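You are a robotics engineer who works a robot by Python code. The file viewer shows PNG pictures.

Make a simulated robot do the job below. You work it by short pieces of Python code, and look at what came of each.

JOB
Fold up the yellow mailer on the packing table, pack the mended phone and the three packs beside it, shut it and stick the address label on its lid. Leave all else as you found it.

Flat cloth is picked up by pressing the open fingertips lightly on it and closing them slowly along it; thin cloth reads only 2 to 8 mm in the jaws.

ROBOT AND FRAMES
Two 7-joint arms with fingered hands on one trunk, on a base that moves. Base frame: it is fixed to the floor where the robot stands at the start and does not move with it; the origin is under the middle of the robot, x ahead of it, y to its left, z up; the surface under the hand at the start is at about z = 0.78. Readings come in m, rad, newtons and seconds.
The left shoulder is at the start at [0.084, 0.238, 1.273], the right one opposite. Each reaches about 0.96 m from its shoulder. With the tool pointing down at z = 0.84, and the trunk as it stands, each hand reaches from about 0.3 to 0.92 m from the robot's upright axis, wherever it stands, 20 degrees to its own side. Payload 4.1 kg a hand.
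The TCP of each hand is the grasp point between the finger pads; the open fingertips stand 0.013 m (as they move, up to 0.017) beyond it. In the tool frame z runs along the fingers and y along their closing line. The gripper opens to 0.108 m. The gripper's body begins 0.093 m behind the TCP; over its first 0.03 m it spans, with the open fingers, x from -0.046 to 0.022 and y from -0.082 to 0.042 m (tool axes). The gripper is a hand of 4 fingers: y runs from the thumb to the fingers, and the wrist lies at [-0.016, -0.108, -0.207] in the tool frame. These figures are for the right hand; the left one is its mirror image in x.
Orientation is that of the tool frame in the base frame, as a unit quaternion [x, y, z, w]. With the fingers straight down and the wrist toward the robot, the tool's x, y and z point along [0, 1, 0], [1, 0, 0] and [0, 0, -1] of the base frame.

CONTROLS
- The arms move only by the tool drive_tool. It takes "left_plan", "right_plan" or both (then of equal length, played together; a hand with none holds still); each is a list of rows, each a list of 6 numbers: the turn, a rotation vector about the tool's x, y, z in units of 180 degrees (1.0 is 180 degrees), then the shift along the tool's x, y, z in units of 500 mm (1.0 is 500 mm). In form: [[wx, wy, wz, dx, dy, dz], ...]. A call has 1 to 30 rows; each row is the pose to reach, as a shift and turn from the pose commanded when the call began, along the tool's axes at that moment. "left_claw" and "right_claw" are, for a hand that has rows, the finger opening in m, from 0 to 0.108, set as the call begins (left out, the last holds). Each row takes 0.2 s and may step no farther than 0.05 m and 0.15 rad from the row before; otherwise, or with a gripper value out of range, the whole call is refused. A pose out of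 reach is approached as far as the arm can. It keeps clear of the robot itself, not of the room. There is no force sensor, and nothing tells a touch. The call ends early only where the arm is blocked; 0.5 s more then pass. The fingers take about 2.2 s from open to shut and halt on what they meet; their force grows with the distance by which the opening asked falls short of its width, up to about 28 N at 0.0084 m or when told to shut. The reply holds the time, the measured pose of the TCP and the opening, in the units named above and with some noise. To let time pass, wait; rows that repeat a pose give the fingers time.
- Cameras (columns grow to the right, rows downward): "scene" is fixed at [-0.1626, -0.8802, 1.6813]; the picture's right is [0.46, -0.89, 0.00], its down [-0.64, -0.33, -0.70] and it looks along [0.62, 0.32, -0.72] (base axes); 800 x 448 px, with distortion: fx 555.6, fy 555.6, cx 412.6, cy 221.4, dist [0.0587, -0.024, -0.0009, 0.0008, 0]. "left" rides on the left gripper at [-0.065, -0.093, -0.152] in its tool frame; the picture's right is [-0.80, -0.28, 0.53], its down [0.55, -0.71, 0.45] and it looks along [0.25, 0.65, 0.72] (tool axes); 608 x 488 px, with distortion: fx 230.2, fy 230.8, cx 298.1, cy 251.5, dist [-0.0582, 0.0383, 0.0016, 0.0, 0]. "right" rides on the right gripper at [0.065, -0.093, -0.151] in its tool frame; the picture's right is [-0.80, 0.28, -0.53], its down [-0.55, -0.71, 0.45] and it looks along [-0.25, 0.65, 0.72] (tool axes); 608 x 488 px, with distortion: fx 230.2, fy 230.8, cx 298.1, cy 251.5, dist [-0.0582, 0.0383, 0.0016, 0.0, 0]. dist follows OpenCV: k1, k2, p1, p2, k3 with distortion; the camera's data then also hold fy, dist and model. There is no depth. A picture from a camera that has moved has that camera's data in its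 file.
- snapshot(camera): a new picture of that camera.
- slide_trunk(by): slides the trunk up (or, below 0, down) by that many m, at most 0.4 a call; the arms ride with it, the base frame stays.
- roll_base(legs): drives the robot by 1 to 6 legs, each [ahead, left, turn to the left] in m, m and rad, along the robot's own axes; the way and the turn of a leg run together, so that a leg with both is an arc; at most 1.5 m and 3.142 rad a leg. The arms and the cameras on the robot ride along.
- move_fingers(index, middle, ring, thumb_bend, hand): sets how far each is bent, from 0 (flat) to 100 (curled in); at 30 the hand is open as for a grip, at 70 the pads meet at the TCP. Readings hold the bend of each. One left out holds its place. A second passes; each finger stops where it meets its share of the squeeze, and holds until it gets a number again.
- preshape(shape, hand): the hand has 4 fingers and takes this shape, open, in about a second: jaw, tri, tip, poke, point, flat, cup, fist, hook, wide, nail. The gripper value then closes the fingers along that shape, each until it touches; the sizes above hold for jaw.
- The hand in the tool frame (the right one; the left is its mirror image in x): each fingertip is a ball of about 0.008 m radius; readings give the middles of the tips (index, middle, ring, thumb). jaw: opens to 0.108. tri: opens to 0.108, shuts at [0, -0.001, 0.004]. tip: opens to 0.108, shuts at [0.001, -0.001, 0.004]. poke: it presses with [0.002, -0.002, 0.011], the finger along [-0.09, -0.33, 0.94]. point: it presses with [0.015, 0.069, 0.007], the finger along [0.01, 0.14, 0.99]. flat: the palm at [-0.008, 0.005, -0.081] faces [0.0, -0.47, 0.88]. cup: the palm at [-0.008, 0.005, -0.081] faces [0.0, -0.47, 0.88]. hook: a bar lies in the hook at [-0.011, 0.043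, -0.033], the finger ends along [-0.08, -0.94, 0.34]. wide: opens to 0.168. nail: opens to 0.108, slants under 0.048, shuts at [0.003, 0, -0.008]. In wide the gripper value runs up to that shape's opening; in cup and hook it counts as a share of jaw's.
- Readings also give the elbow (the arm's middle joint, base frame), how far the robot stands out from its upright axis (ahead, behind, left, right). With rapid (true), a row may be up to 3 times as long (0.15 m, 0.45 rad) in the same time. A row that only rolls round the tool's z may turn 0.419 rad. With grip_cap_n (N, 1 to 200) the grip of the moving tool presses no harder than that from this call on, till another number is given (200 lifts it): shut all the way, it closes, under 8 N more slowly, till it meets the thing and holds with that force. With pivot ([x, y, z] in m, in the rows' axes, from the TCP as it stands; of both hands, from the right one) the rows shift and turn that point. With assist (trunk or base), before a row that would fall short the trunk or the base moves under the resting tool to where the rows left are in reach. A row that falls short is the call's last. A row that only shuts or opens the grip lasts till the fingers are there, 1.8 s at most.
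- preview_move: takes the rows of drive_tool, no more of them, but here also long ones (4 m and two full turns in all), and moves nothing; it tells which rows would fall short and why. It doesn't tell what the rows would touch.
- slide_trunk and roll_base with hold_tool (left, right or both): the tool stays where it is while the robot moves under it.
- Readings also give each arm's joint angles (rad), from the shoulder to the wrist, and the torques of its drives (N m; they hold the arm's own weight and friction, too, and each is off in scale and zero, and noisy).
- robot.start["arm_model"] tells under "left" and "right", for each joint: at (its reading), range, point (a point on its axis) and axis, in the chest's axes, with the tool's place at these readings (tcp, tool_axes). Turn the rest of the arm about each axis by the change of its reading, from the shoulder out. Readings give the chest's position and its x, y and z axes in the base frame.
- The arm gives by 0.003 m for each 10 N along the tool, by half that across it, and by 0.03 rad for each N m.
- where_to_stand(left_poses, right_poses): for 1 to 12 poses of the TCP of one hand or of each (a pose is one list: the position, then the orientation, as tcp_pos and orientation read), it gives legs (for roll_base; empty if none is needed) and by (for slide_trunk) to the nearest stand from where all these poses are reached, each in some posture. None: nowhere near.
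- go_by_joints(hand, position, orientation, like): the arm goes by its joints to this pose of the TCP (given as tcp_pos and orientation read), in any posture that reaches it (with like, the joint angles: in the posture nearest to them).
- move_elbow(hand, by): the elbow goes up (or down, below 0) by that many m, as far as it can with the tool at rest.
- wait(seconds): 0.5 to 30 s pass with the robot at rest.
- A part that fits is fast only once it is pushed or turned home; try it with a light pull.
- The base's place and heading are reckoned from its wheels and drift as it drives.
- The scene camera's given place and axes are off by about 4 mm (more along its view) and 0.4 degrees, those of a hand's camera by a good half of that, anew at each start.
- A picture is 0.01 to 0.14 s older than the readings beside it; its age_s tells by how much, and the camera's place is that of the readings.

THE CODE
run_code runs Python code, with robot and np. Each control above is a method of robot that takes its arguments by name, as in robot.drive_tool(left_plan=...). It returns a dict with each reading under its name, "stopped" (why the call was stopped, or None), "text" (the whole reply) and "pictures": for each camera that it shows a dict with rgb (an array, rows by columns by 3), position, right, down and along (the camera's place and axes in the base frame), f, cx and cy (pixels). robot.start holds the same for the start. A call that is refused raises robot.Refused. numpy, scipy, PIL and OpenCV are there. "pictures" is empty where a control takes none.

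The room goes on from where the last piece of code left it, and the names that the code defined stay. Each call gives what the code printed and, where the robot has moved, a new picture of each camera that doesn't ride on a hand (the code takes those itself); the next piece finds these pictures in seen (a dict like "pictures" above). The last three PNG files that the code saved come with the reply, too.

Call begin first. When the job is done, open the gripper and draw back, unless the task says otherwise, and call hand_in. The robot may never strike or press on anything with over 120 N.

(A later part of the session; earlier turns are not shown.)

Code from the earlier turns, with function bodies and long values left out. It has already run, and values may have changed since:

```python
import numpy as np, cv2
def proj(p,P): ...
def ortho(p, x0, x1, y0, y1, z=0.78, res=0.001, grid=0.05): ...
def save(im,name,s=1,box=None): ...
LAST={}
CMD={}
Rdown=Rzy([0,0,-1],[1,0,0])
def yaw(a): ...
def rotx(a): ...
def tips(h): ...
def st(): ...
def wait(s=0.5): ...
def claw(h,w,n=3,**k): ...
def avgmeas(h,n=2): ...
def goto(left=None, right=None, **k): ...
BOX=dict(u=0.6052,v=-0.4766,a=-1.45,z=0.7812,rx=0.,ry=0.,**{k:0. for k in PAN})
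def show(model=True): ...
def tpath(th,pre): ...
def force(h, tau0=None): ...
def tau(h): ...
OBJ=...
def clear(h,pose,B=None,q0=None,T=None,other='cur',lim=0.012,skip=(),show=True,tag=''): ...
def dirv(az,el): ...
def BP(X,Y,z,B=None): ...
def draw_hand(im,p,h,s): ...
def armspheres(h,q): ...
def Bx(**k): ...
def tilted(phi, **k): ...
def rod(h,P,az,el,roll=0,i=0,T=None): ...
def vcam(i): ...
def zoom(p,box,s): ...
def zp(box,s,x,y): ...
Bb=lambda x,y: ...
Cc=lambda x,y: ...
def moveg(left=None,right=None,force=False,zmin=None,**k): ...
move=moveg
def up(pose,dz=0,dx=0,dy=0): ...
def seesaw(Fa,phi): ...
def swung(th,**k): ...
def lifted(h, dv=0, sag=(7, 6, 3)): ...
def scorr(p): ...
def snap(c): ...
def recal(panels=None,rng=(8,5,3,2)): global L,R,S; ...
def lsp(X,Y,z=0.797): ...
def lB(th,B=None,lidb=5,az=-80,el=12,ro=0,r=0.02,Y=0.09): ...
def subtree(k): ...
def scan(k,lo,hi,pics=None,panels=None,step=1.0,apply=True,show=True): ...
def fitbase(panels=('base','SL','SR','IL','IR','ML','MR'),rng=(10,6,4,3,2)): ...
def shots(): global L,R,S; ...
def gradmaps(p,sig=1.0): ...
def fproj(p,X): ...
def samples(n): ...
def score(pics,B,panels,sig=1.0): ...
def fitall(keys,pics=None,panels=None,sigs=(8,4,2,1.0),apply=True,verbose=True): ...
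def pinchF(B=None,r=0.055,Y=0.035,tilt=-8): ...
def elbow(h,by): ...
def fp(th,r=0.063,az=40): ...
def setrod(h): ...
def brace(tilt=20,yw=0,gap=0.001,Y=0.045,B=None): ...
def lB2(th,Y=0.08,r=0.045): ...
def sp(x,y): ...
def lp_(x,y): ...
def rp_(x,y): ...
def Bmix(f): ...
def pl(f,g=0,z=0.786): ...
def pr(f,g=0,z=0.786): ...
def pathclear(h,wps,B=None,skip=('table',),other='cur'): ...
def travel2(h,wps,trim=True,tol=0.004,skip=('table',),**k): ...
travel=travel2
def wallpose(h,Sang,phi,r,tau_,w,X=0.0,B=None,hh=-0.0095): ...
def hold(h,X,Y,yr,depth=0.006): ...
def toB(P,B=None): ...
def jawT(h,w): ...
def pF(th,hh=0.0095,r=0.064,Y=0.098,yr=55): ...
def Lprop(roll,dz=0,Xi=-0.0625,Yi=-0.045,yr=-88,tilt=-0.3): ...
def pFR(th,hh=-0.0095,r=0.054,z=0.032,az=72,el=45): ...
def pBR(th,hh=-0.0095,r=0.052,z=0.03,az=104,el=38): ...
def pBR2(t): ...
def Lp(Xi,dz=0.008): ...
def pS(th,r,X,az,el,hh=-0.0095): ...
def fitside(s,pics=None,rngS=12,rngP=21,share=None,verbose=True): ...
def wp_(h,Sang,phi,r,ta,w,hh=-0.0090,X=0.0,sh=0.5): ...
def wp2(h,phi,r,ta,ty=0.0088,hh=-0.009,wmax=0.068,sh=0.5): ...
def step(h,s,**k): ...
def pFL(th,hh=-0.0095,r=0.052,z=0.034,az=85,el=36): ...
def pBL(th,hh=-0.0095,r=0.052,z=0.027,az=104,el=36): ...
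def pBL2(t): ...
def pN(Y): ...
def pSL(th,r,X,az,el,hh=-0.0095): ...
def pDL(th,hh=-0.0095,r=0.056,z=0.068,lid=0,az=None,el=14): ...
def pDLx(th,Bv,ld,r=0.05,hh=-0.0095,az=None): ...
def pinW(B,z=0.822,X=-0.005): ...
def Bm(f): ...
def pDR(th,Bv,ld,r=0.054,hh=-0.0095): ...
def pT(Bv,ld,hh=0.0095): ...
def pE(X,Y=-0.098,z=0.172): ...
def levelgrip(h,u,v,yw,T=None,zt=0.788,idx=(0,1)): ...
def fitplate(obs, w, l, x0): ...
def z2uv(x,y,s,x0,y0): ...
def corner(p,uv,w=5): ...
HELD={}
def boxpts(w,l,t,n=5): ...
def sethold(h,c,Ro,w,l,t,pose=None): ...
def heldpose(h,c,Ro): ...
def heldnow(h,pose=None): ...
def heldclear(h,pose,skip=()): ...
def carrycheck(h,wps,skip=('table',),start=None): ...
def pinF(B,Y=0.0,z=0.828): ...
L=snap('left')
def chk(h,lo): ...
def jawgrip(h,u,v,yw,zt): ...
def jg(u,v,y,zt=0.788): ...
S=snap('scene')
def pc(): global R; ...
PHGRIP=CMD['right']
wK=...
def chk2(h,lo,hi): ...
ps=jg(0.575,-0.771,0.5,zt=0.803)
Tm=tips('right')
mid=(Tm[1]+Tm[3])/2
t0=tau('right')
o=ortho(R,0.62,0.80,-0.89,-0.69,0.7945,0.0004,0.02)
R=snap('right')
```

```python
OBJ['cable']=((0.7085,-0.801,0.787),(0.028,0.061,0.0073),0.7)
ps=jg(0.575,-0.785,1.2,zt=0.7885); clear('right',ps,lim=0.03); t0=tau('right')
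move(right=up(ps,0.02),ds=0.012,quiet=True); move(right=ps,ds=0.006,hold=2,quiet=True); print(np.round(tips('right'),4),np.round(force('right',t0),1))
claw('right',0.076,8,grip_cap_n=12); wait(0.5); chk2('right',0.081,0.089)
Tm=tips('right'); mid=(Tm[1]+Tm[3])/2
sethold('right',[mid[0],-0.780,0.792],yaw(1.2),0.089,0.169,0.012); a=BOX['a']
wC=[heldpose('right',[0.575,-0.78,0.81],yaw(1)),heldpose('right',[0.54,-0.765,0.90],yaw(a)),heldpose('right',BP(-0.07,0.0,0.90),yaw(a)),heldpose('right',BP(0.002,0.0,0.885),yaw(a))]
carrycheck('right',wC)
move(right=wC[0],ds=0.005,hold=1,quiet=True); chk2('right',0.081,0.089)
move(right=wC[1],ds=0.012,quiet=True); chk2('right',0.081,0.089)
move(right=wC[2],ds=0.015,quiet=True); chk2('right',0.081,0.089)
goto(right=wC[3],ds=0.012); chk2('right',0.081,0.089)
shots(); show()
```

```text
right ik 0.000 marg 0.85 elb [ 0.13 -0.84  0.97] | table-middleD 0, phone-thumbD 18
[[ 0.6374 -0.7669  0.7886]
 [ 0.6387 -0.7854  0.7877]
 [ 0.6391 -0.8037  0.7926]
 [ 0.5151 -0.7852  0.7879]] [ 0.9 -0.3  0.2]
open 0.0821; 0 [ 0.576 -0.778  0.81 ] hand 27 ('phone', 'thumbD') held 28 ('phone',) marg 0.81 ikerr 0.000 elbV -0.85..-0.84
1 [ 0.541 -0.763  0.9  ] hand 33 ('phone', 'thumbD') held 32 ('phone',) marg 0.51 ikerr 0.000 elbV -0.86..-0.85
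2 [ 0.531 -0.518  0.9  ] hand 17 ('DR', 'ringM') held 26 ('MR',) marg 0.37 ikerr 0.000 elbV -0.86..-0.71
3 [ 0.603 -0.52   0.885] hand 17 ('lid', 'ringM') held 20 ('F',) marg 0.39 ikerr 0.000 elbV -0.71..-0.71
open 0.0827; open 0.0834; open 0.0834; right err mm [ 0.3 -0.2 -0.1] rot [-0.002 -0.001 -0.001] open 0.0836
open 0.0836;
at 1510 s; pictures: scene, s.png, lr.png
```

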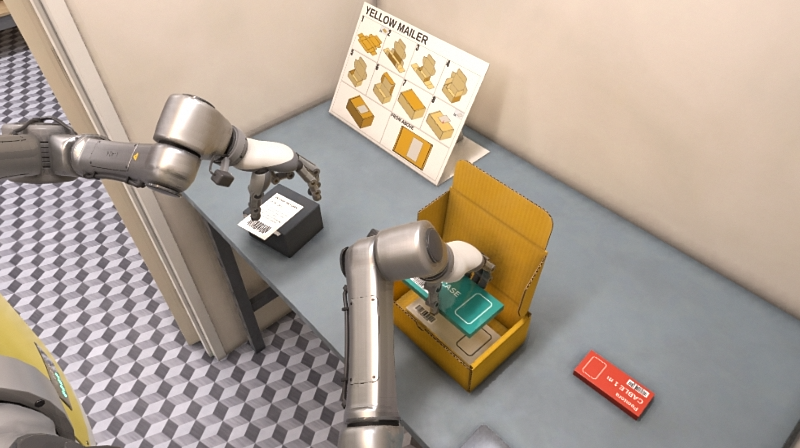

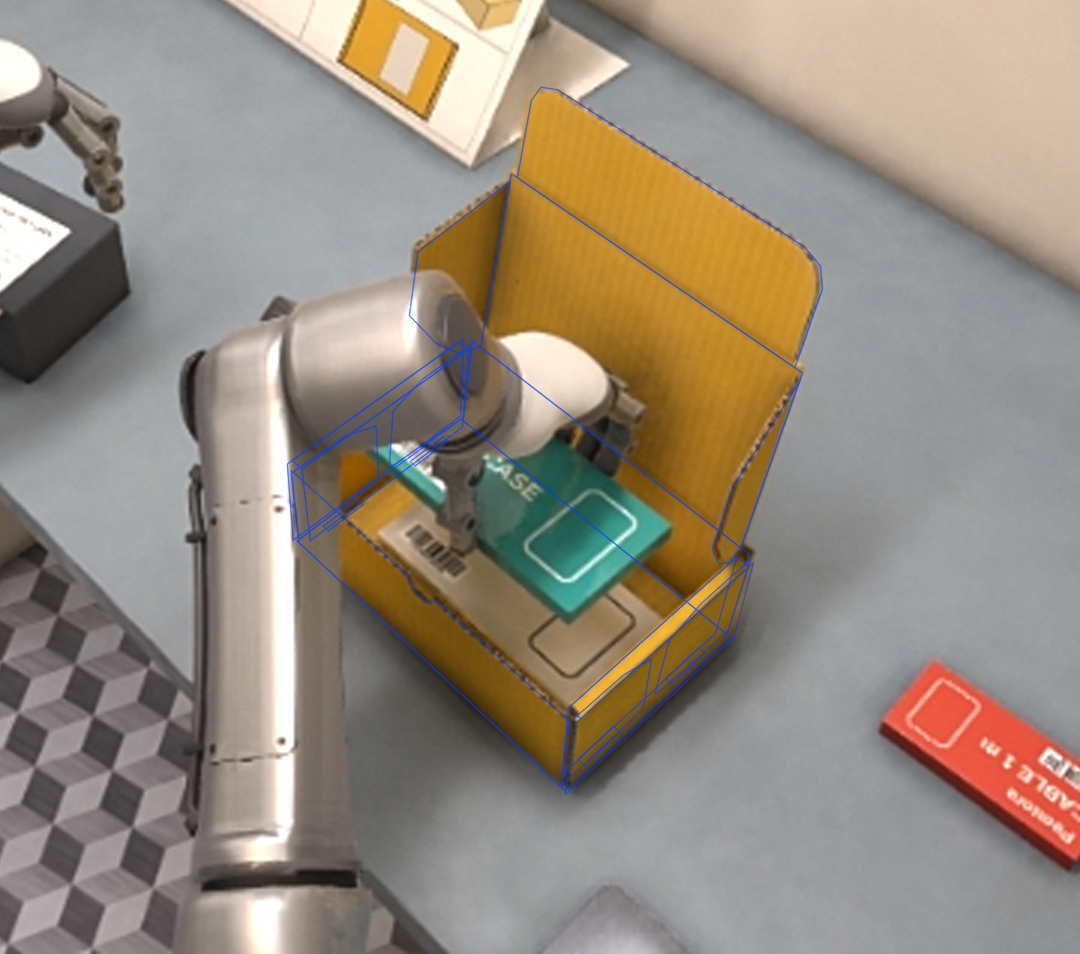

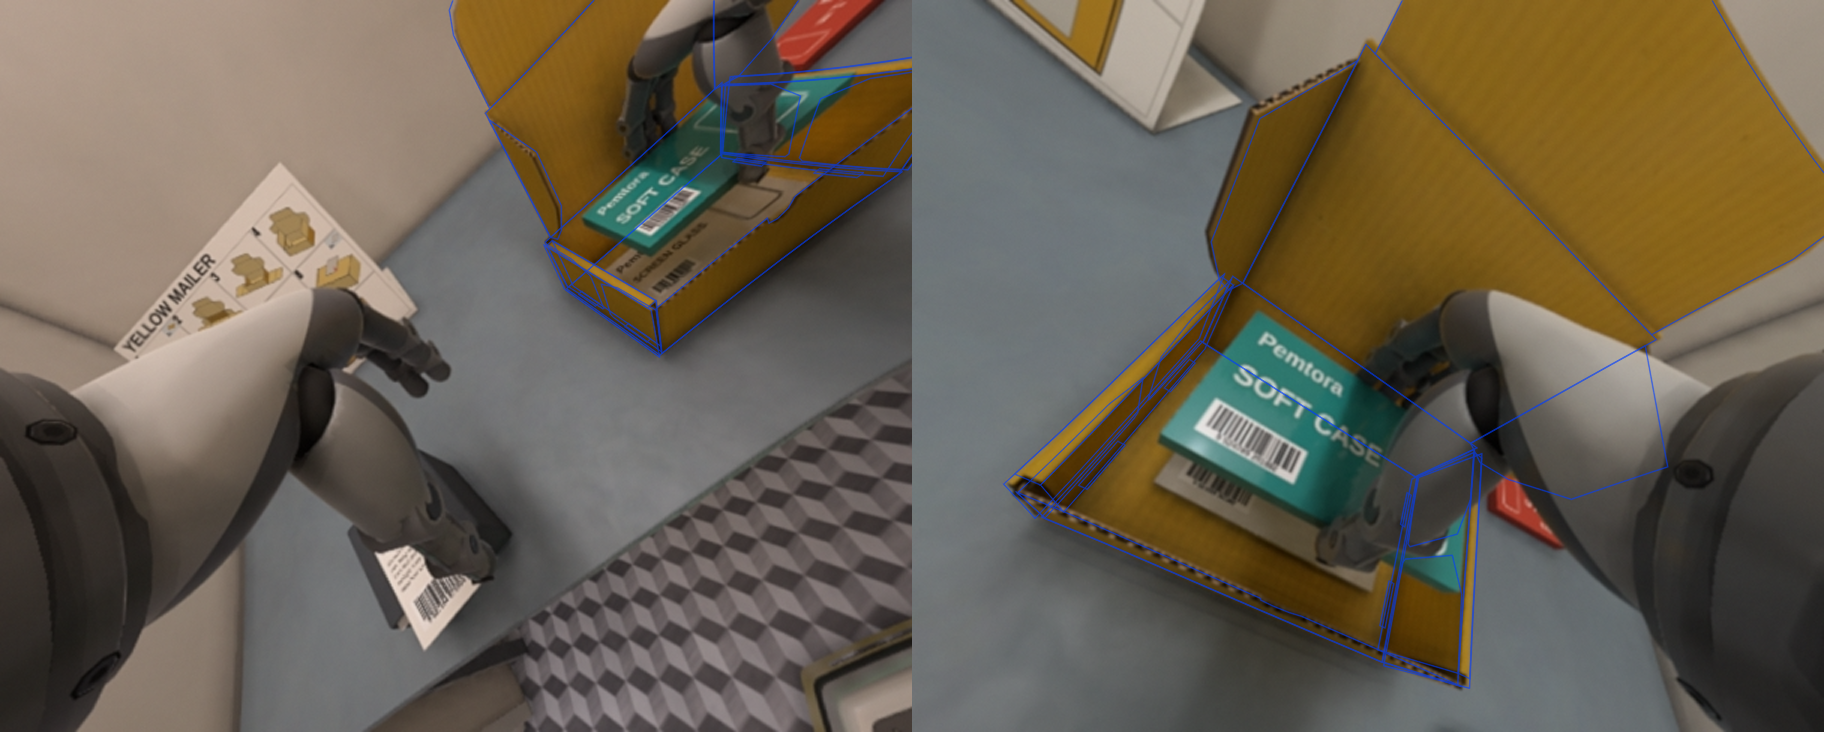

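```python
t0=tau('right')
for z in (0.83,0.806,0.802,0.7995):
    move(right=heldpose('right',BP(0.002,0.0,z),yaw(a)),ds=0.009,hold=1,quiet=True); f=force('right',t0); print(z,np.round(f,1),np.round(heldnow('right')[0],4),LAST['right_opening'])
    if f[2]>3.5: break
claw('right',0.098,6); move(right=up(CMD['right'],0.105),ds=0.015,quiet=True); HELD.clear()
R=snap('right'); o=ortho(R,0.50,0.70,-0.64,-0.40,0.8015,0.0004,0.02)
claw('right',0.090,4)
travel('right',[(np.array([0.52,-0.55,0.91]),yaw(0)*Rdown),(np.array([0.44,-0.70,0.90]),yaw(60)*Rdown),up(PHGRIP,0.03)])
R=snap('right'); save(np.hstack([o,ortho(R,0.33,0.53,-0.82,-0.62,0.788,0.0004,0.02)]),'o1'); print(np.round(tips('right'),4)); st()
```

```text
0.83 [ 0.7 -0.2 -0.7] [ 0.6012 -0.5216  0.828 ] 0.0836
0.806 [ 1.6 -0.1 -1.5] [ 0.6017 -0.5228  0.8055] 0.0836
0.802 [2.6 0.8 1.5] [ 0.6034 -0.5236  0.8016] 0.0836
0.7995 [-0.4 -0.1  5.3] [ 0.6029 -0.5233  0.8012] 0.0833
[[ 0.3632 -0.6703  0.8152]
 [ 0.3818 -0.6704  0.8133]
 [ 0.4    -0.6695  0.8178]
 [ 0.3765 -0.7747  0.8138]]
left [ 0.4759 -0.2247  0.9792] z [ 0.  0. -1.] y [ 0.98 -0.17  0.  ] open 0.098 q [ 0.48  0.86 -0.75  2.4   0.44 -1.58  1.04] elb [0.21 0.08 1.07]
right [ 0.3719 -0.7224  0.8184] z [-0.09  0.01 -1.  ] y [0.01 1.   0.01] open 0.0902 q [ 0.08  0.78 -0.22  1.99  1.42 -1.52 -1.01] elb [ 0.07 -0.92  1.01]
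base [-0.057 -0.411 -1.152] chestz 1.2829 t 1532.6
at 1533 s; pictures: scene, o1.png
```

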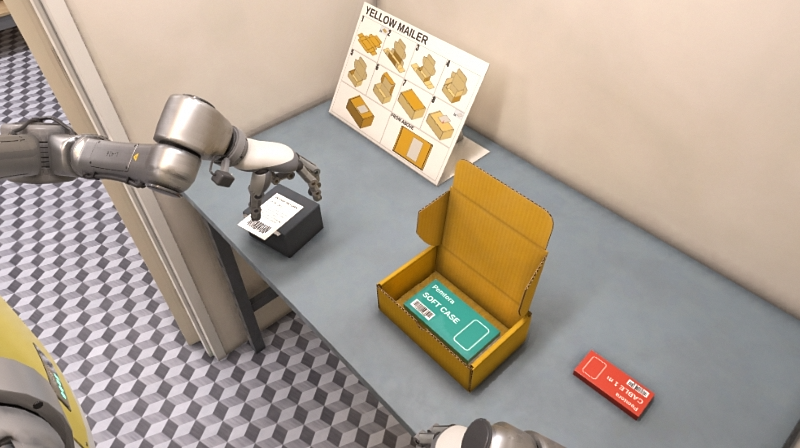

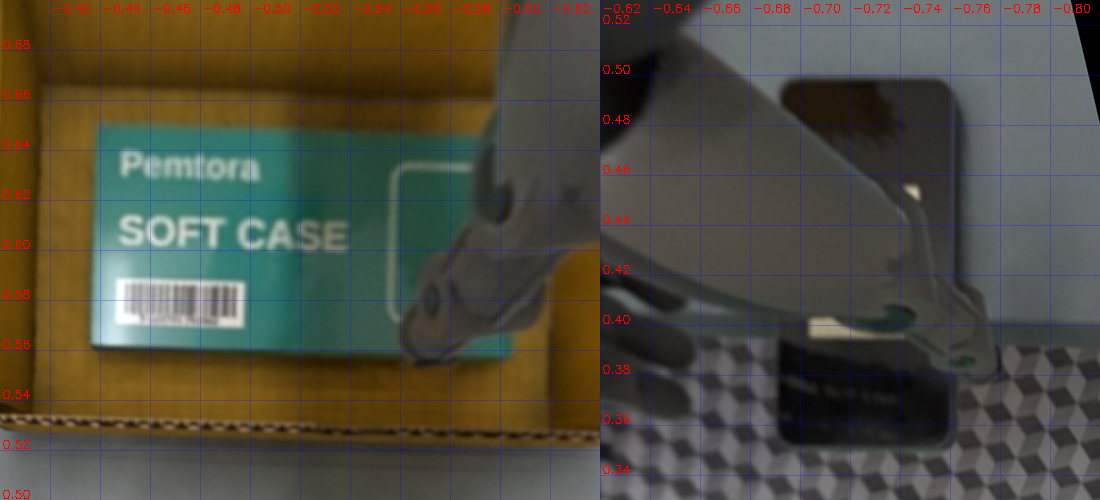

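```python
OBJ.pop('phone',None)
ps=up(PHGRIP,0,0,-0.003); t0=tau('right')
move(right=up(ps,0.012),ds=0.008,quiet=True)
move(right=ps,ds=0.004,hold=2,quiet=True,zmin=0.775,force=True); print(np.round(tips('right'),4),np.round(force('right',t0),1))
claw('right',0.066,8,grip_cap_n=7); claw('right',0.056,4,grip_cap_n=20); wait(0.5); print(LAST['right_opening'],np.round(tips('right'),4))
Tm=tips('right'); mid=(Tm[:3].mean(0)+Tm[3])/2
sethold('right',[0.425,mid[1],0.788],yaw(89.3),0.071,0.147,0.008,pose=CMD['right'])
def phpose(Eu,Ev,psi,th,Ez=0.780):
    Ro=yaw(psi)*rotx(th); return heldpose('right',np.array([Eu,Ev,Ez])-Ro.apply([0,-0.0735,-0.008]),Ro)
Ev=mid[1]-0.001
wP=[phpose(0.4985,Ev,89.3,t) for t in (3,6,9,12)]+[phpose(0.53,Ev-0.01,89.3,14),phpose(0.56,-0.78,70,20),phpose(0.59,-0.85,35,25),phpose(0.60,-0.905,0.7,25),phpose(0.7085,-0.905,0.7,25)]
carrycheck('right',wP)
R1=snap('right')
```

```text
[[ 0.3618 -0.6727  0.7871]
 [ 0.3804 -0.6729  0.7852]
 [ 0.3987 -0.6719  0.7896]
 [ 0.3751 -0.7772  0.7857]] [0.2 0.1 0.1]
0.063 [[ 0.3612 -0.6856  0.7879]
 [ 0.3804 -0.6838  0.7865]
 [ 0.3993 -0.6839  0.7894]
 [ 0.3741 -0.7662  0.7864]]
0 [ 0.373 -0.727  0.794] hand 63 ('wallR', 'elbow') held 54 ('SR',) marg 0.48 ikerr 0.000 elbV -0.91..-0.91
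1 [ 0.374 -0.727  0.8  ] hand 63 ('wallR', 'elbow') held 54 ('SR',) marg 0.44 ikerr 0.000 elbV -0.91..-0.91
2 [ 0.375 -0.727  0.807] hand 63 ('wallR', 'elbow') held 54 ('SR',) marg 0.40 ikerr 0.000 elbV -0.91..-0.91
3 [ 0.377 -0.727  0.813] hand 64 ('wallR', 'elbow') held 54 ('SR',) marg 0.36 ikerr 0.000 elbV -0.91..-0.91
4 [ 0.409 -0.737  0.818] hand 66 ('wallR', 'elbow') held 54 ('SR',) marg 0.31 ikerr 0.000 elbV -0.91..-0.90
5 [ 0.45  -0.742  0.83 ] hand 52 ('SR', 'ringP') held 68 ('SR',) marg 0.33 ikerr 0.000 elbV -0.90..-0.89
6 [ 0.525 -0.76   0.84 ] hand 62 ('SR', 'ringP') held 60 ('cable',) marg 0.42 ikerr 0.000 elbV -0.89..-0.89
7 [ 0.597 -0.794  0.84 ] hand 45 ('cable', 'ringD') held 46 ('cable',) marg 0.70 ikerr 0.000 elbV -0.89..-0.86
8 [ 0.705 -0.794  0.84 ] hand 25 ('cable', 'ringD') held 5 ('cable',) marg 0.95 ikerr 0.000 elbV -0.86..-0.83
at 1539 s; pictures: scene
```

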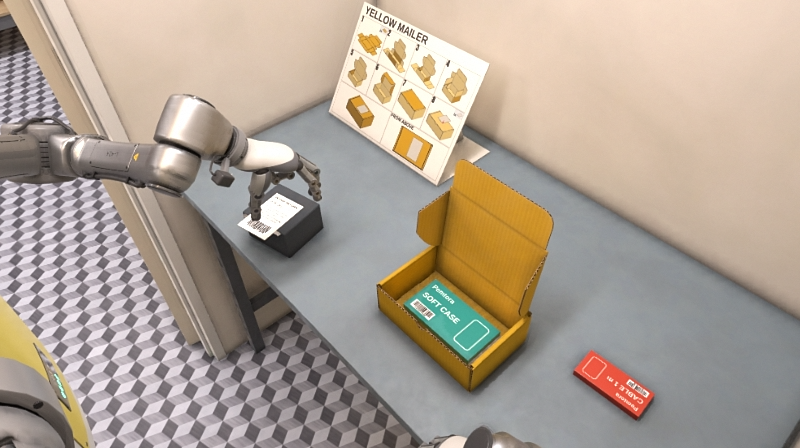

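```python
claw('right',0.084,6)
ps=up(CMD['right'],-0.004,0.0005,0); move(right=ps,ds=0.002,hold=3,quiet=True,zmin=0.775,force=True); print(np.round(tips('right'),4),np.round(force('right',t0),1))
claw('right',0.066,6,grip_cap_n=7); claw('right',0.056,4,grip_cap_n=20); wait(0.5); print(LAST['right_opening'],np.round(tips('right'),4))
R1=snap('right'); save(ortho(R1,0.33,0.53,-0.82,-0.62,0.788,0.0004,0.02),'o1'); save(R1,'r',4,box=(220,190,440,430))
```

```text
[[ 0.3624 -0.6763  0.7841]
 [ 0.3822 -0.6768  0.7828]
 [ 0.3993 -0.6769  0.784 ]
 [ 0.3762 -0.7762  0.7815]] [0.3 0.1 0.2]
0.0639 [[ 0.362  -0.6851  0.7817]
 [ 0.3805 -0.6855  0.7823]
 [ 0.3999 -0.6848  0.783 ]
 [ 0.3742 -0.7663  0.7822]]
at 1547 s; pictures: scene, o1.png, r.png
```

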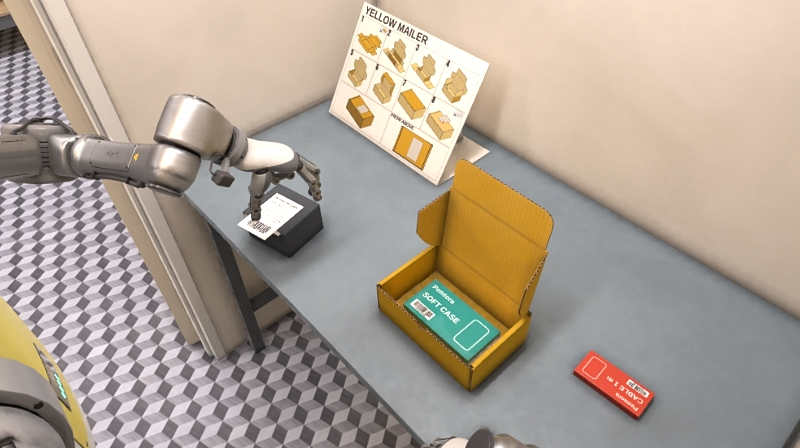

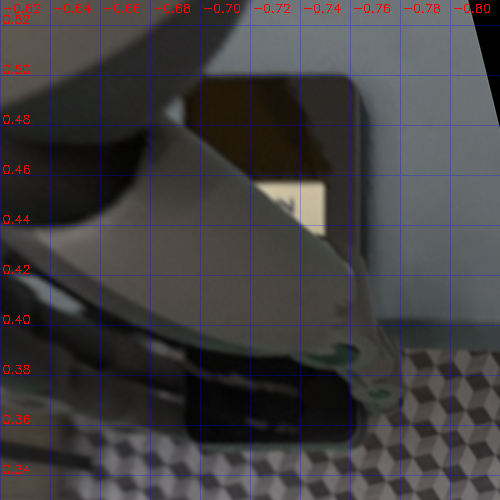

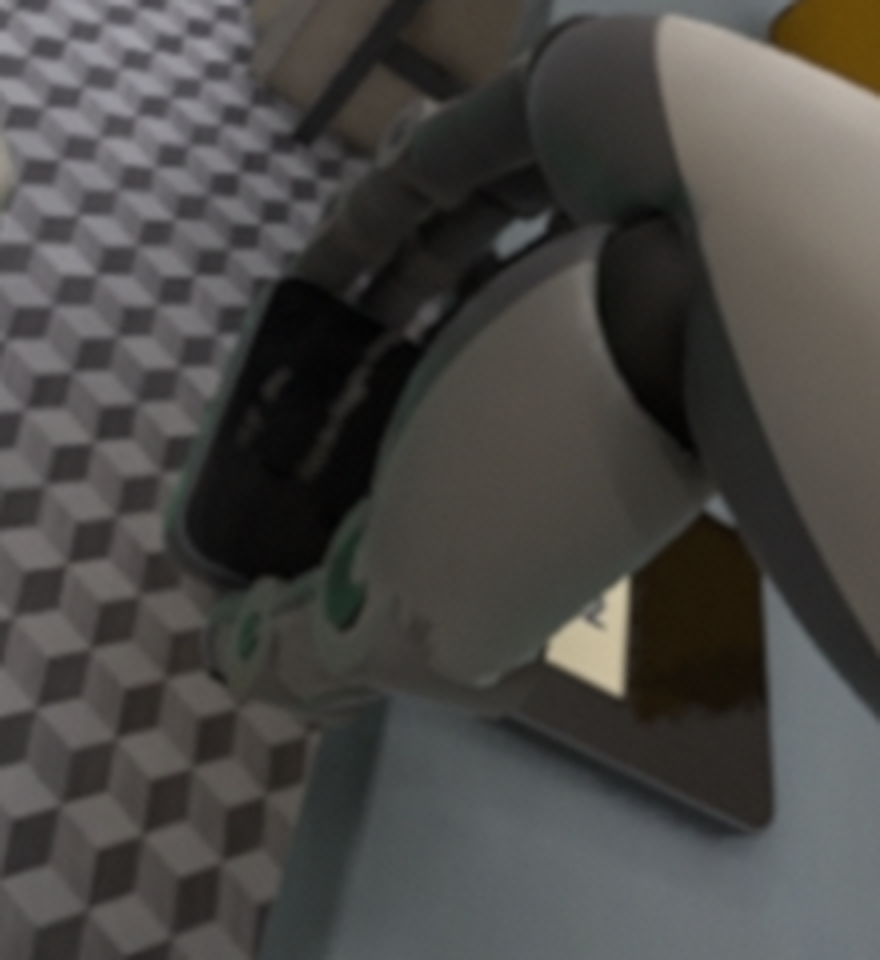

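```python
CMD['right']=avgmeas('right')
sethold('right',[0.426,-0.7275,0.788],yaw(89.3),0.071,0.147,0.008,pose=CMD['right']); Ev=-0.7285
wP=[phpose(0.4995,Ev,89.3,t) for t in (3,6,9)]+[phpose(0.53,Ev-0.008,89.3,12),phpose(0.56,-0.78,70,18),phpose(0.59,-0.85,35,22),phpose(0.60,-0.905,0.7,26),phpose(0.7085,-0.905,0.7,26)]
move(right=wP[:3],ds=0.004,dr=0.03,quiet=True,zmin=0.775,force=True); chk2('right',0.060,0.07)
move(right=wP[3],ds=0.008,dr=0.04,quiet=True); chk2('right',0.060,0.07); R2=snap('right')
move(right=wP[4],ds=0.008,dr=0.04,quiet=True); chk2('right',0.060,0.07); R3=snap('right')
save(np.hstack([p['rgb'][190:430,220:440] for p in (R1,R2,R3)]),'r',2.8)
```

```text
open 0.0641; open 0.0622; open 0.0622;
at 1554 s; pictures: scene, r.png
```

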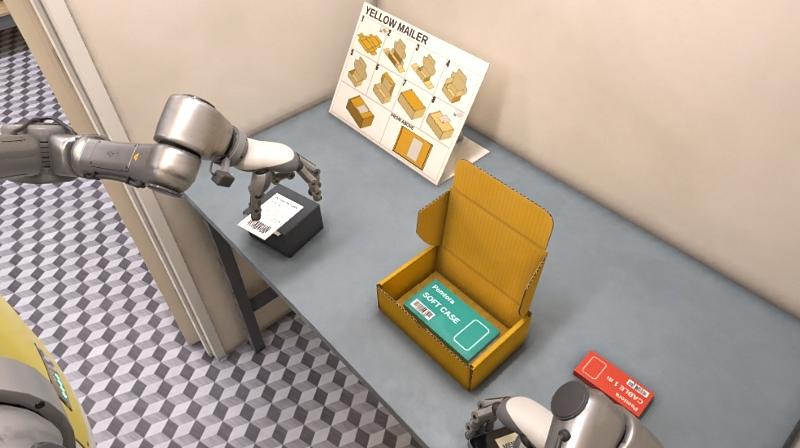

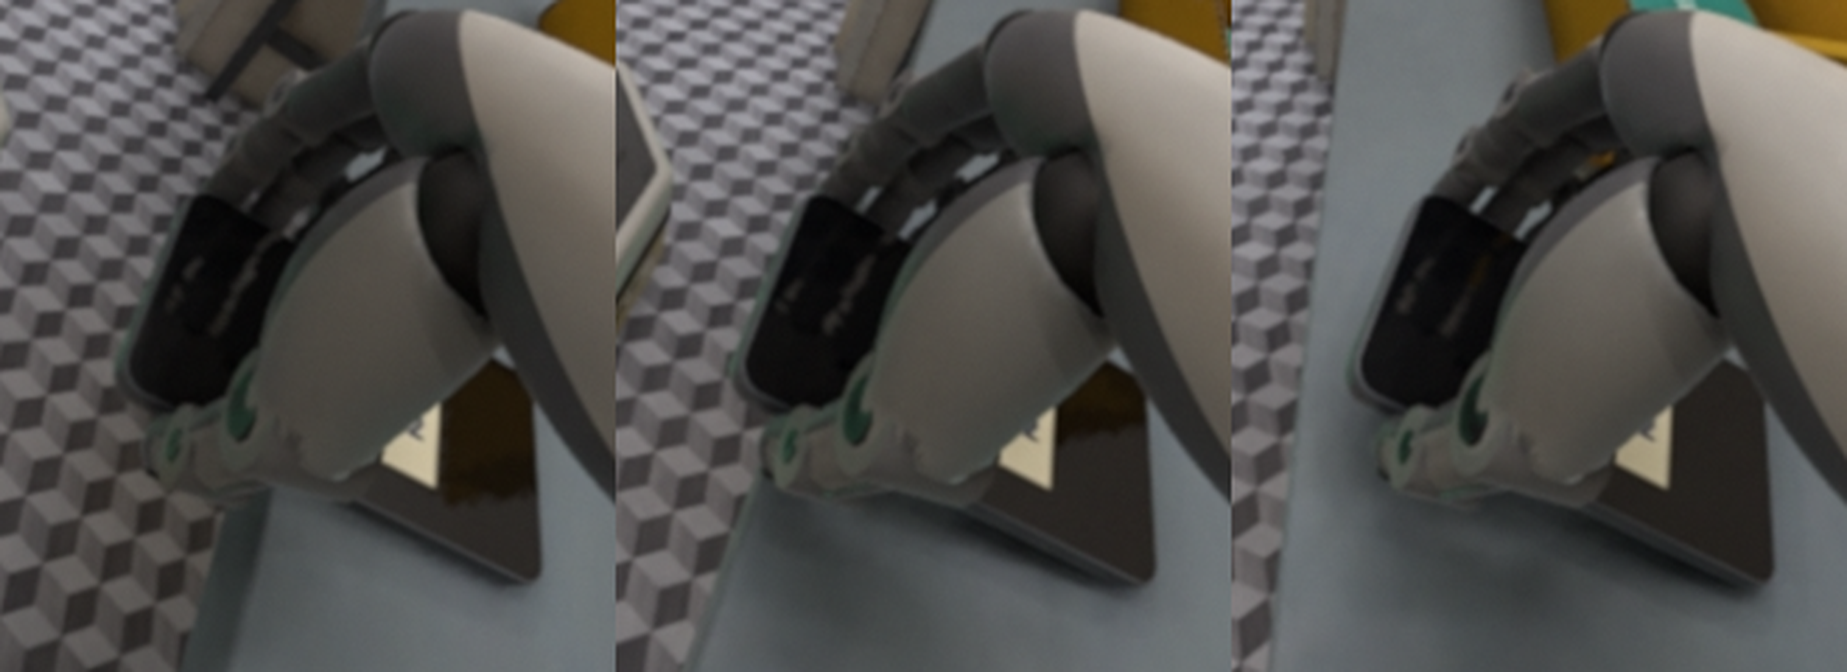

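```python
move(right=wP[5],ds=0.009,dr=0.05,quiet=True); chk2('right',0.060,0.07)
move(right=wP[6],ds=0.009,dr=0.05,hold=1,quiet=True); chk2('right',0.060,0.07)
shots(); print(heldnow('right')[0],heldnow('right',CMD['right'])[0])
def drawheld(p,h,s=3,box=None):
    H=HELD[h]; c,Ro=heldnow(h); im=cv2.resize(p['rgb'],None,fx=s,fy=s,interpolation=cv2.INTER_CUBIC)
    P=c+Ro.apply(np.array([[1,1,0],[1,-1,0],[-1,-1,0],[-1,1,0],[1,1,0]])*[H['w']/2,H['l']/2,0])
    for i in range(4):
        uv=(proj(p,P[i]+np.linspace(0,1,8)[:,None]*(P[i+1]-P[i]))+0.5)*s; cv2.polylines(im,[uv.astype(np.int32)],False,(0,255,0),1,cv2.LINE_AA)
    return im[box[1]*s:box[3]*s,box[0]*s:box[2]*s] if box else im
save(drawheld(R,'right',3,(200,150,500,450)),'r'); save(drawheld(S,'right',4,(480,300,720,448)),'s')
```

```text
open 0.0621; open 0.0625; [ 0.5997 -0.8413  0.8192] [ 0.5992 -0.8425  0.8194]
at 1560 s; pictures: scene, r.png, s.png
```

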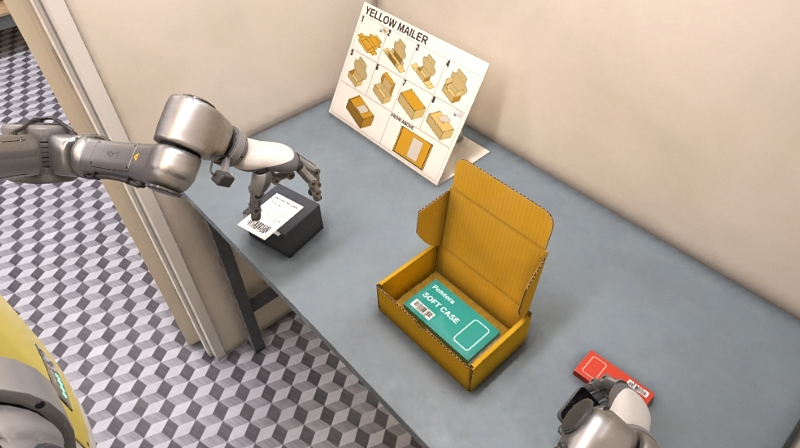

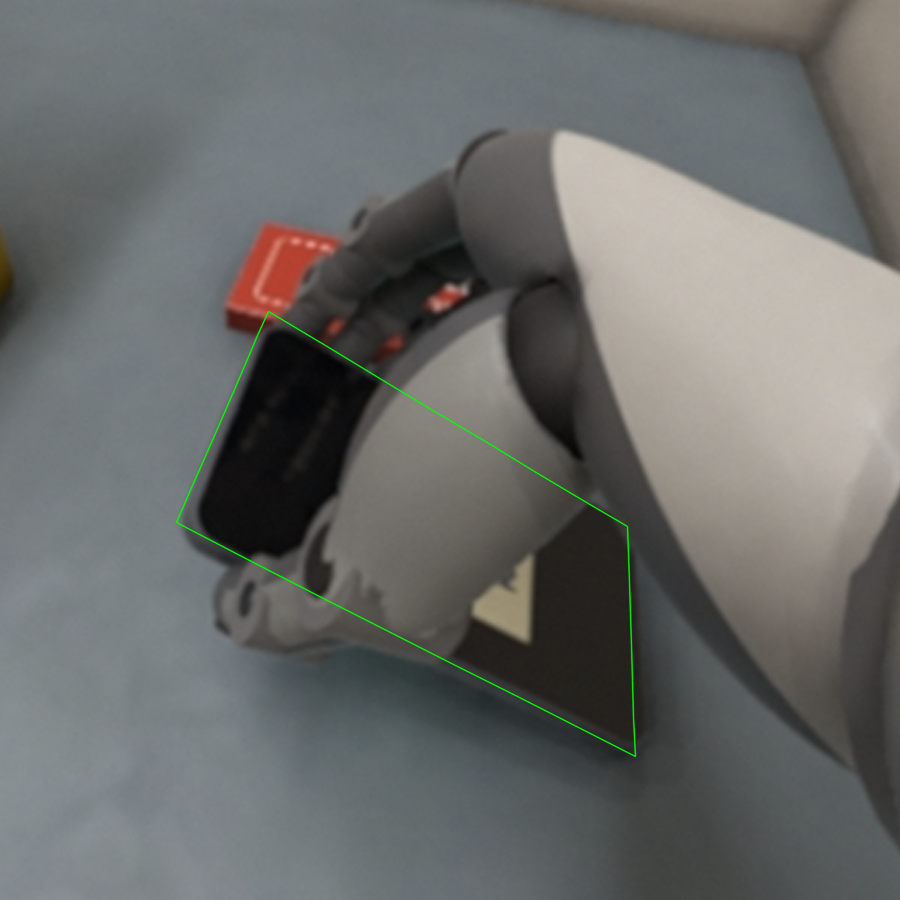

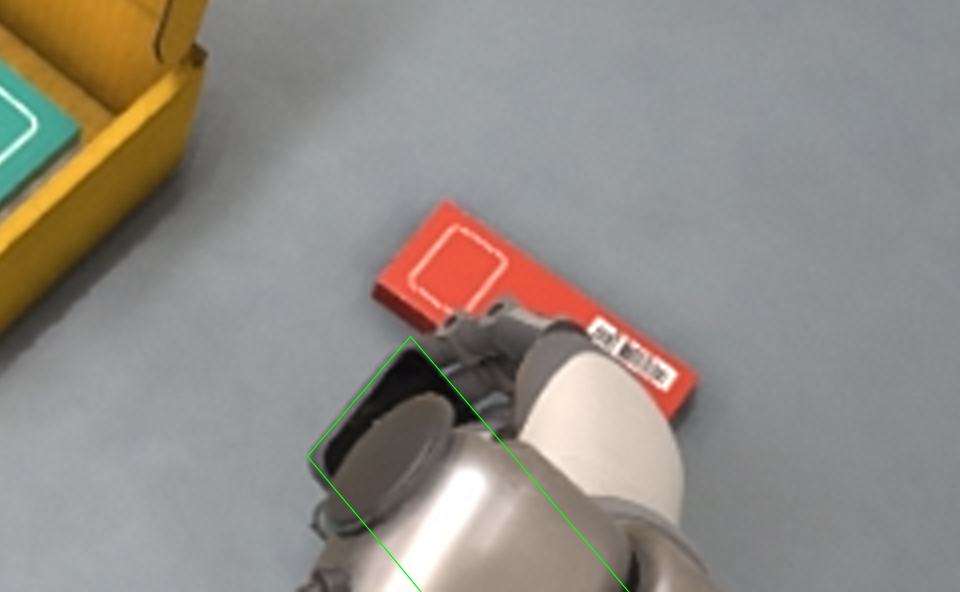

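```python
move(right=wP[7],ds=0.008,hold=1,quiet=True); chk2('right',0.060,0.07)
def phpose2(th,dz=0):
    Ro=yaw(0.7)*rotx(th); s=0.043/np.cos(np.radians(18.6))
    return heldpose('right',np.array([0.708,-0.862,0.7945+dz])-Ro.apply([0,-0.0735+s,-0.008]),Ro)
move(right=[phpose(0.7085,-0.905,0.7,22),phpose(0.7085,-0.905,0.7,19)],ds=0.004,dr=0.03,quiet=True); chk2('right',0.060,0.07); R2=snap('right'); t0=tau('right')
move(right=[phpose2(t) for t in (15,10,5,0)],ds=0.004,dr=0.03,hold=2,quiet=True); chk2('right',0.060,0.07); print(np.round(force('right',t0),1),np.round(tips('right'),4))
shots(); save(drawheld(R,'right',3,(170,150,470,450)),'r'); save(drawheld(S,'right',4,(480,300,720,448)),'s'); save(L,'l',1.5)
```

```text
open 0.0626; open 0.0621; open 0.0621; [-0.2  0.5  1.7] [[ 0.7492 -0.768   0.7984]
 [ 0.7489 -0.7855  0.7965]
 [ 0.7513 -0.8044  0.7995]
 [ 0.6682 -0.7818  0.7978]]
at 1568 s; pictures: scene, r.png, s.png, l.png
```

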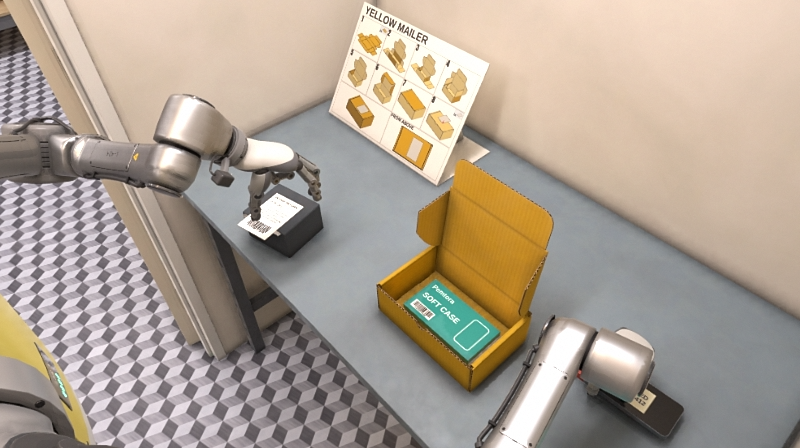

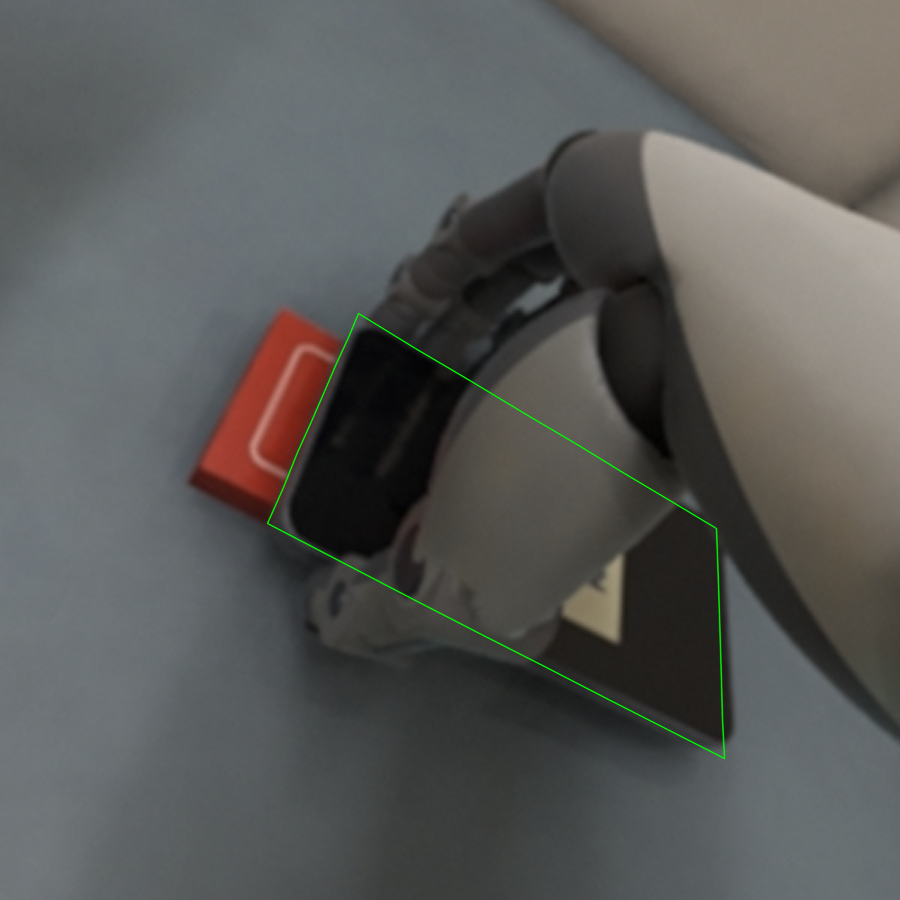

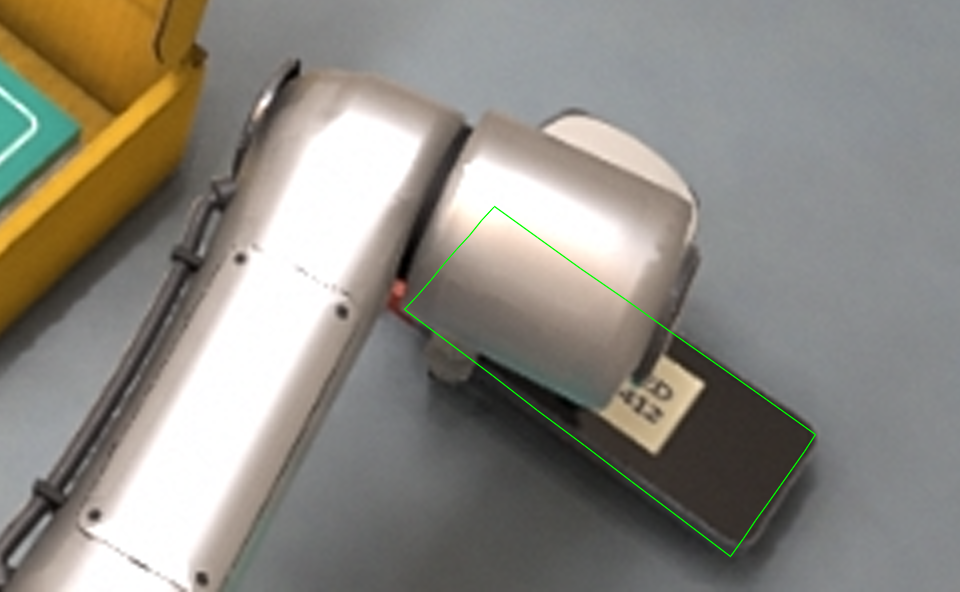

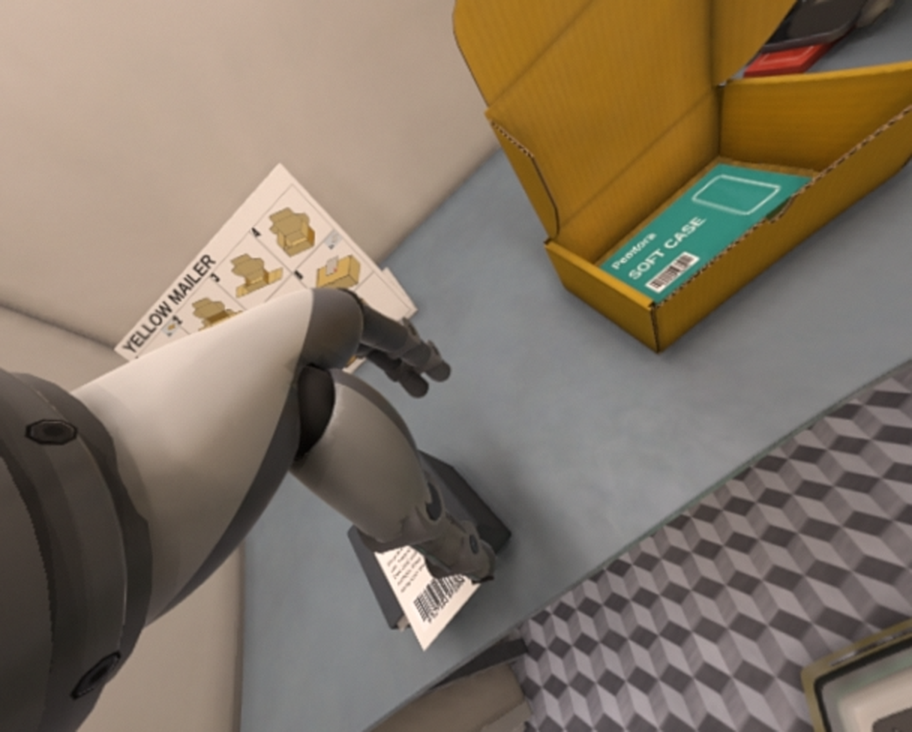

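```python
claw('right',0.088,6); HELD.clear()
move(right=up(CMD['right'],0.0,0,-0.047),ds=0.01,hold=2,quiet=True); print(np.round(tips('right'),4))
R=snap('right'); save(ortho(R,0.64,0.78,-0.93,-0.72,0.8025,0.0003,0.02),'o1')
```

```text
[[ 0.7586 -0.8159  0.7978]
 [ 0.7588 -0.8351  0.7958]
 [ 0.7604 -0.8524  0.7988]
 [ 0.6554 -0.8322  0.797 ]]
at 1572 s; pictures: scene, o1.png
```

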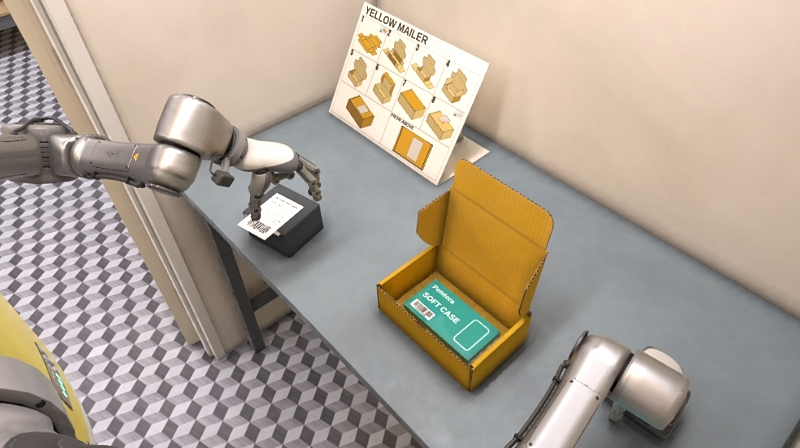

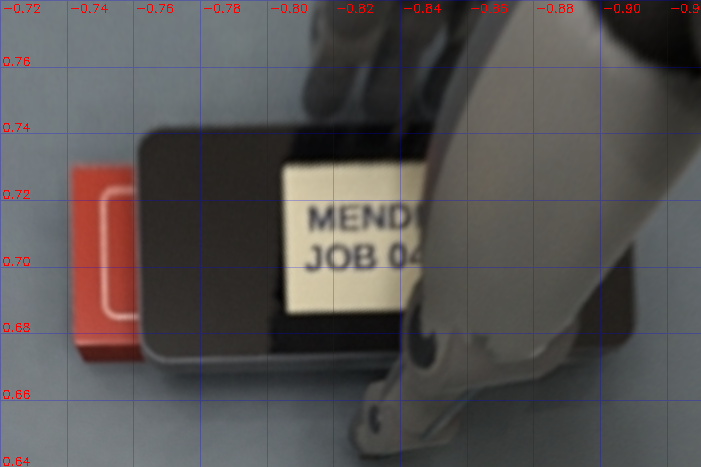

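```python
move(right=up(CMD['right'],0,0.001,-0.002),hold=1,quiet=True)
claw('right',0.066,6,grip_cap_n=7); claw('right',0.056,4,grip_cap_n=18); wait(0.5); print(LAST['right_opening'],np.round(tips('right'),4))
CMD['right']=avgmeas('right'); Tm=tips('right'); mid=(Tm[:3].mean(0)+Tm[3])/2
sethold('right',[mid[0],-0.8355,0.8025],yaw(1.3),0.071,0.147,0.008,pose=CMD['right'])
R=snap('right'); R1=R
cs=[proj(R,[0.6865,-0.8055,0.8025])[0],proj(R,[0.730,-0.8045,0.8025])[0]]
def pc(): 
    global R
    R=snap('right'); print(LAST['right_opening'],[np.round(corner(R,c,4),2) for c in cs])
pc(); p0=CMD['right']
move(right=up(p0,0.006),ds=0.003,hold=1,quiet=True); pc()
p1=up(p0,0.006)
move(right=[up(p1,0.008),p1,up(p1,0.002,0,0.02),up(p1,0.008,0.008,0),p1,up(p1,0.008),p1],ds=0.02,hold=2,quiet=True); pc()
wait(8); pc()
save(np.hstack([p['rgb'][200:420,150:410] for p in (R1,R)]),'r',3)
```

```text
0.0646 [[ 0.7491 -0.8188  0.7973]
 [ 0.7502 -0.837   0.7973]
 [ 0.7504 -0.855   0.7986]
 [ 0.6672 -0.8326  0.798 ]]
0.0646 [array([261.32, 305.46], dtype=float32), array([279.94, 261.88], dtype=float32)]
0.0646 [array([261.2 , 305.57], dtype=float32), array([279.77, 262.09], dtype=float32)]
0.0646 [array([261.29, 305.58], dtype=float32), array([279.96, 262.18], dtype=float32)]
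0.0627 [array([260.96, 306.16], dtype=float32), array([279.26, 262.46], dtype=float32)]
at 1590 s; pictures: scene, r.png
```

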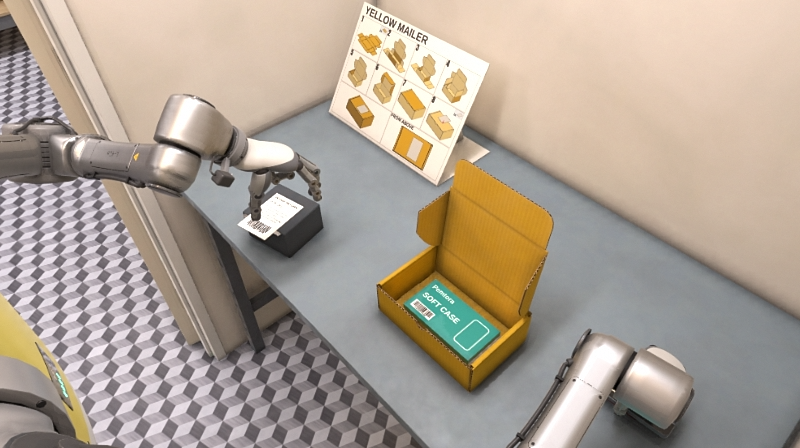

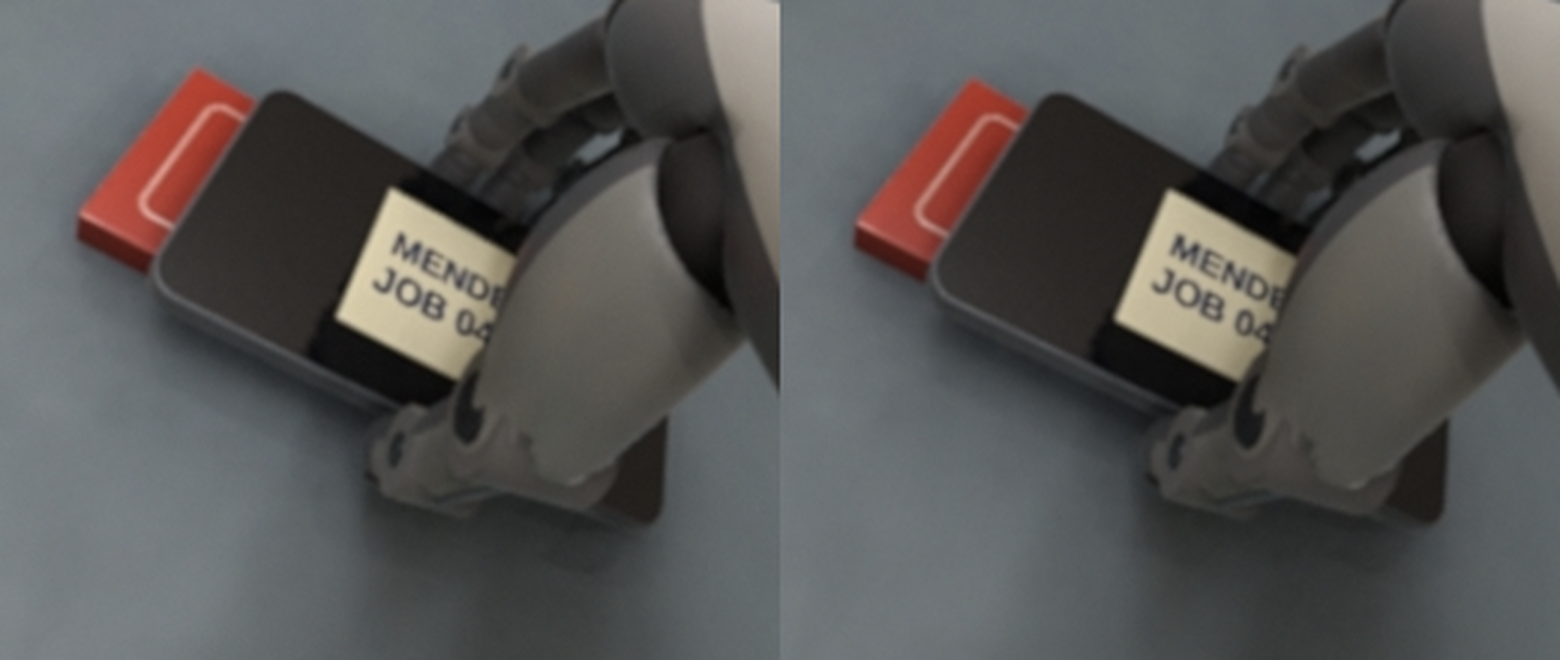

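```python
a=BOX['a']
wF=[heldpose('right',[0.62,-0.80,0.810],yaw(0)),heldpose('right',[0.55,-0.76,0.806],yaw(a)),heldpose('right',[0.54,-0.75,0.89],yaw(a)),heldpose('right',BP(-0.06,0.0,0.89),yaw(a)),heldpose('right',BP(0.003,0.0,0.875),yaw(a)),heldpose('right',BP(0.003,0.0,0.812),yaw(a))]
carrycheck('right',wF,skip=('table','base'))
move(right=wF[0:2],ds=0.015,hold=1,quiet=True); pc(); chk2('right',0.060,0.068)
```

```text
0 [ 0.62  -0.793  0.809] hand 1 ('cable', 'indexD') held 6 ('cable',) marg 0.93 ikerr 0.000 elbV -0.83..-0.82
1 [ 0.55  -0.753  0.805] hand 21 ('cable', 'middleD') held 33 ('cable',) marg 0.73 ikerr 0.000 elbV -0.83..-0.82
2 [ 0.54  -0.743  0.889] hand 79 ('cable', 'ringM') held 37 ('SR',) marg 0.52 ikerr 0.000 elbV -0.83..-0.82
3 [ 0.54  -0.513  0.889] hand 14 ('DR', 'ringP') held 20 ('MR',) marg 0.46 ikerr 0.000 elbV -0.83..-0.70
4 [ 0.603 -0.515  0.874] hand 12 ('F', 'thumbD') held 17 ('F',) marg 0.48 ikerr 0.000 elbV -0.70..-0.69
5 [ 0.603 -0.515  0.811] hand 11 ('B', 'ringP') held 36 ('B',) marg 0.57 ikerr 0.000 elbV -0.69..-0.69
0.0631 [array([261.05, 306.01], dtype=float32), array([279.49, 262.44], dtype=float32)]
open 0.0631;
at 1593 s; pictures: scene
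```

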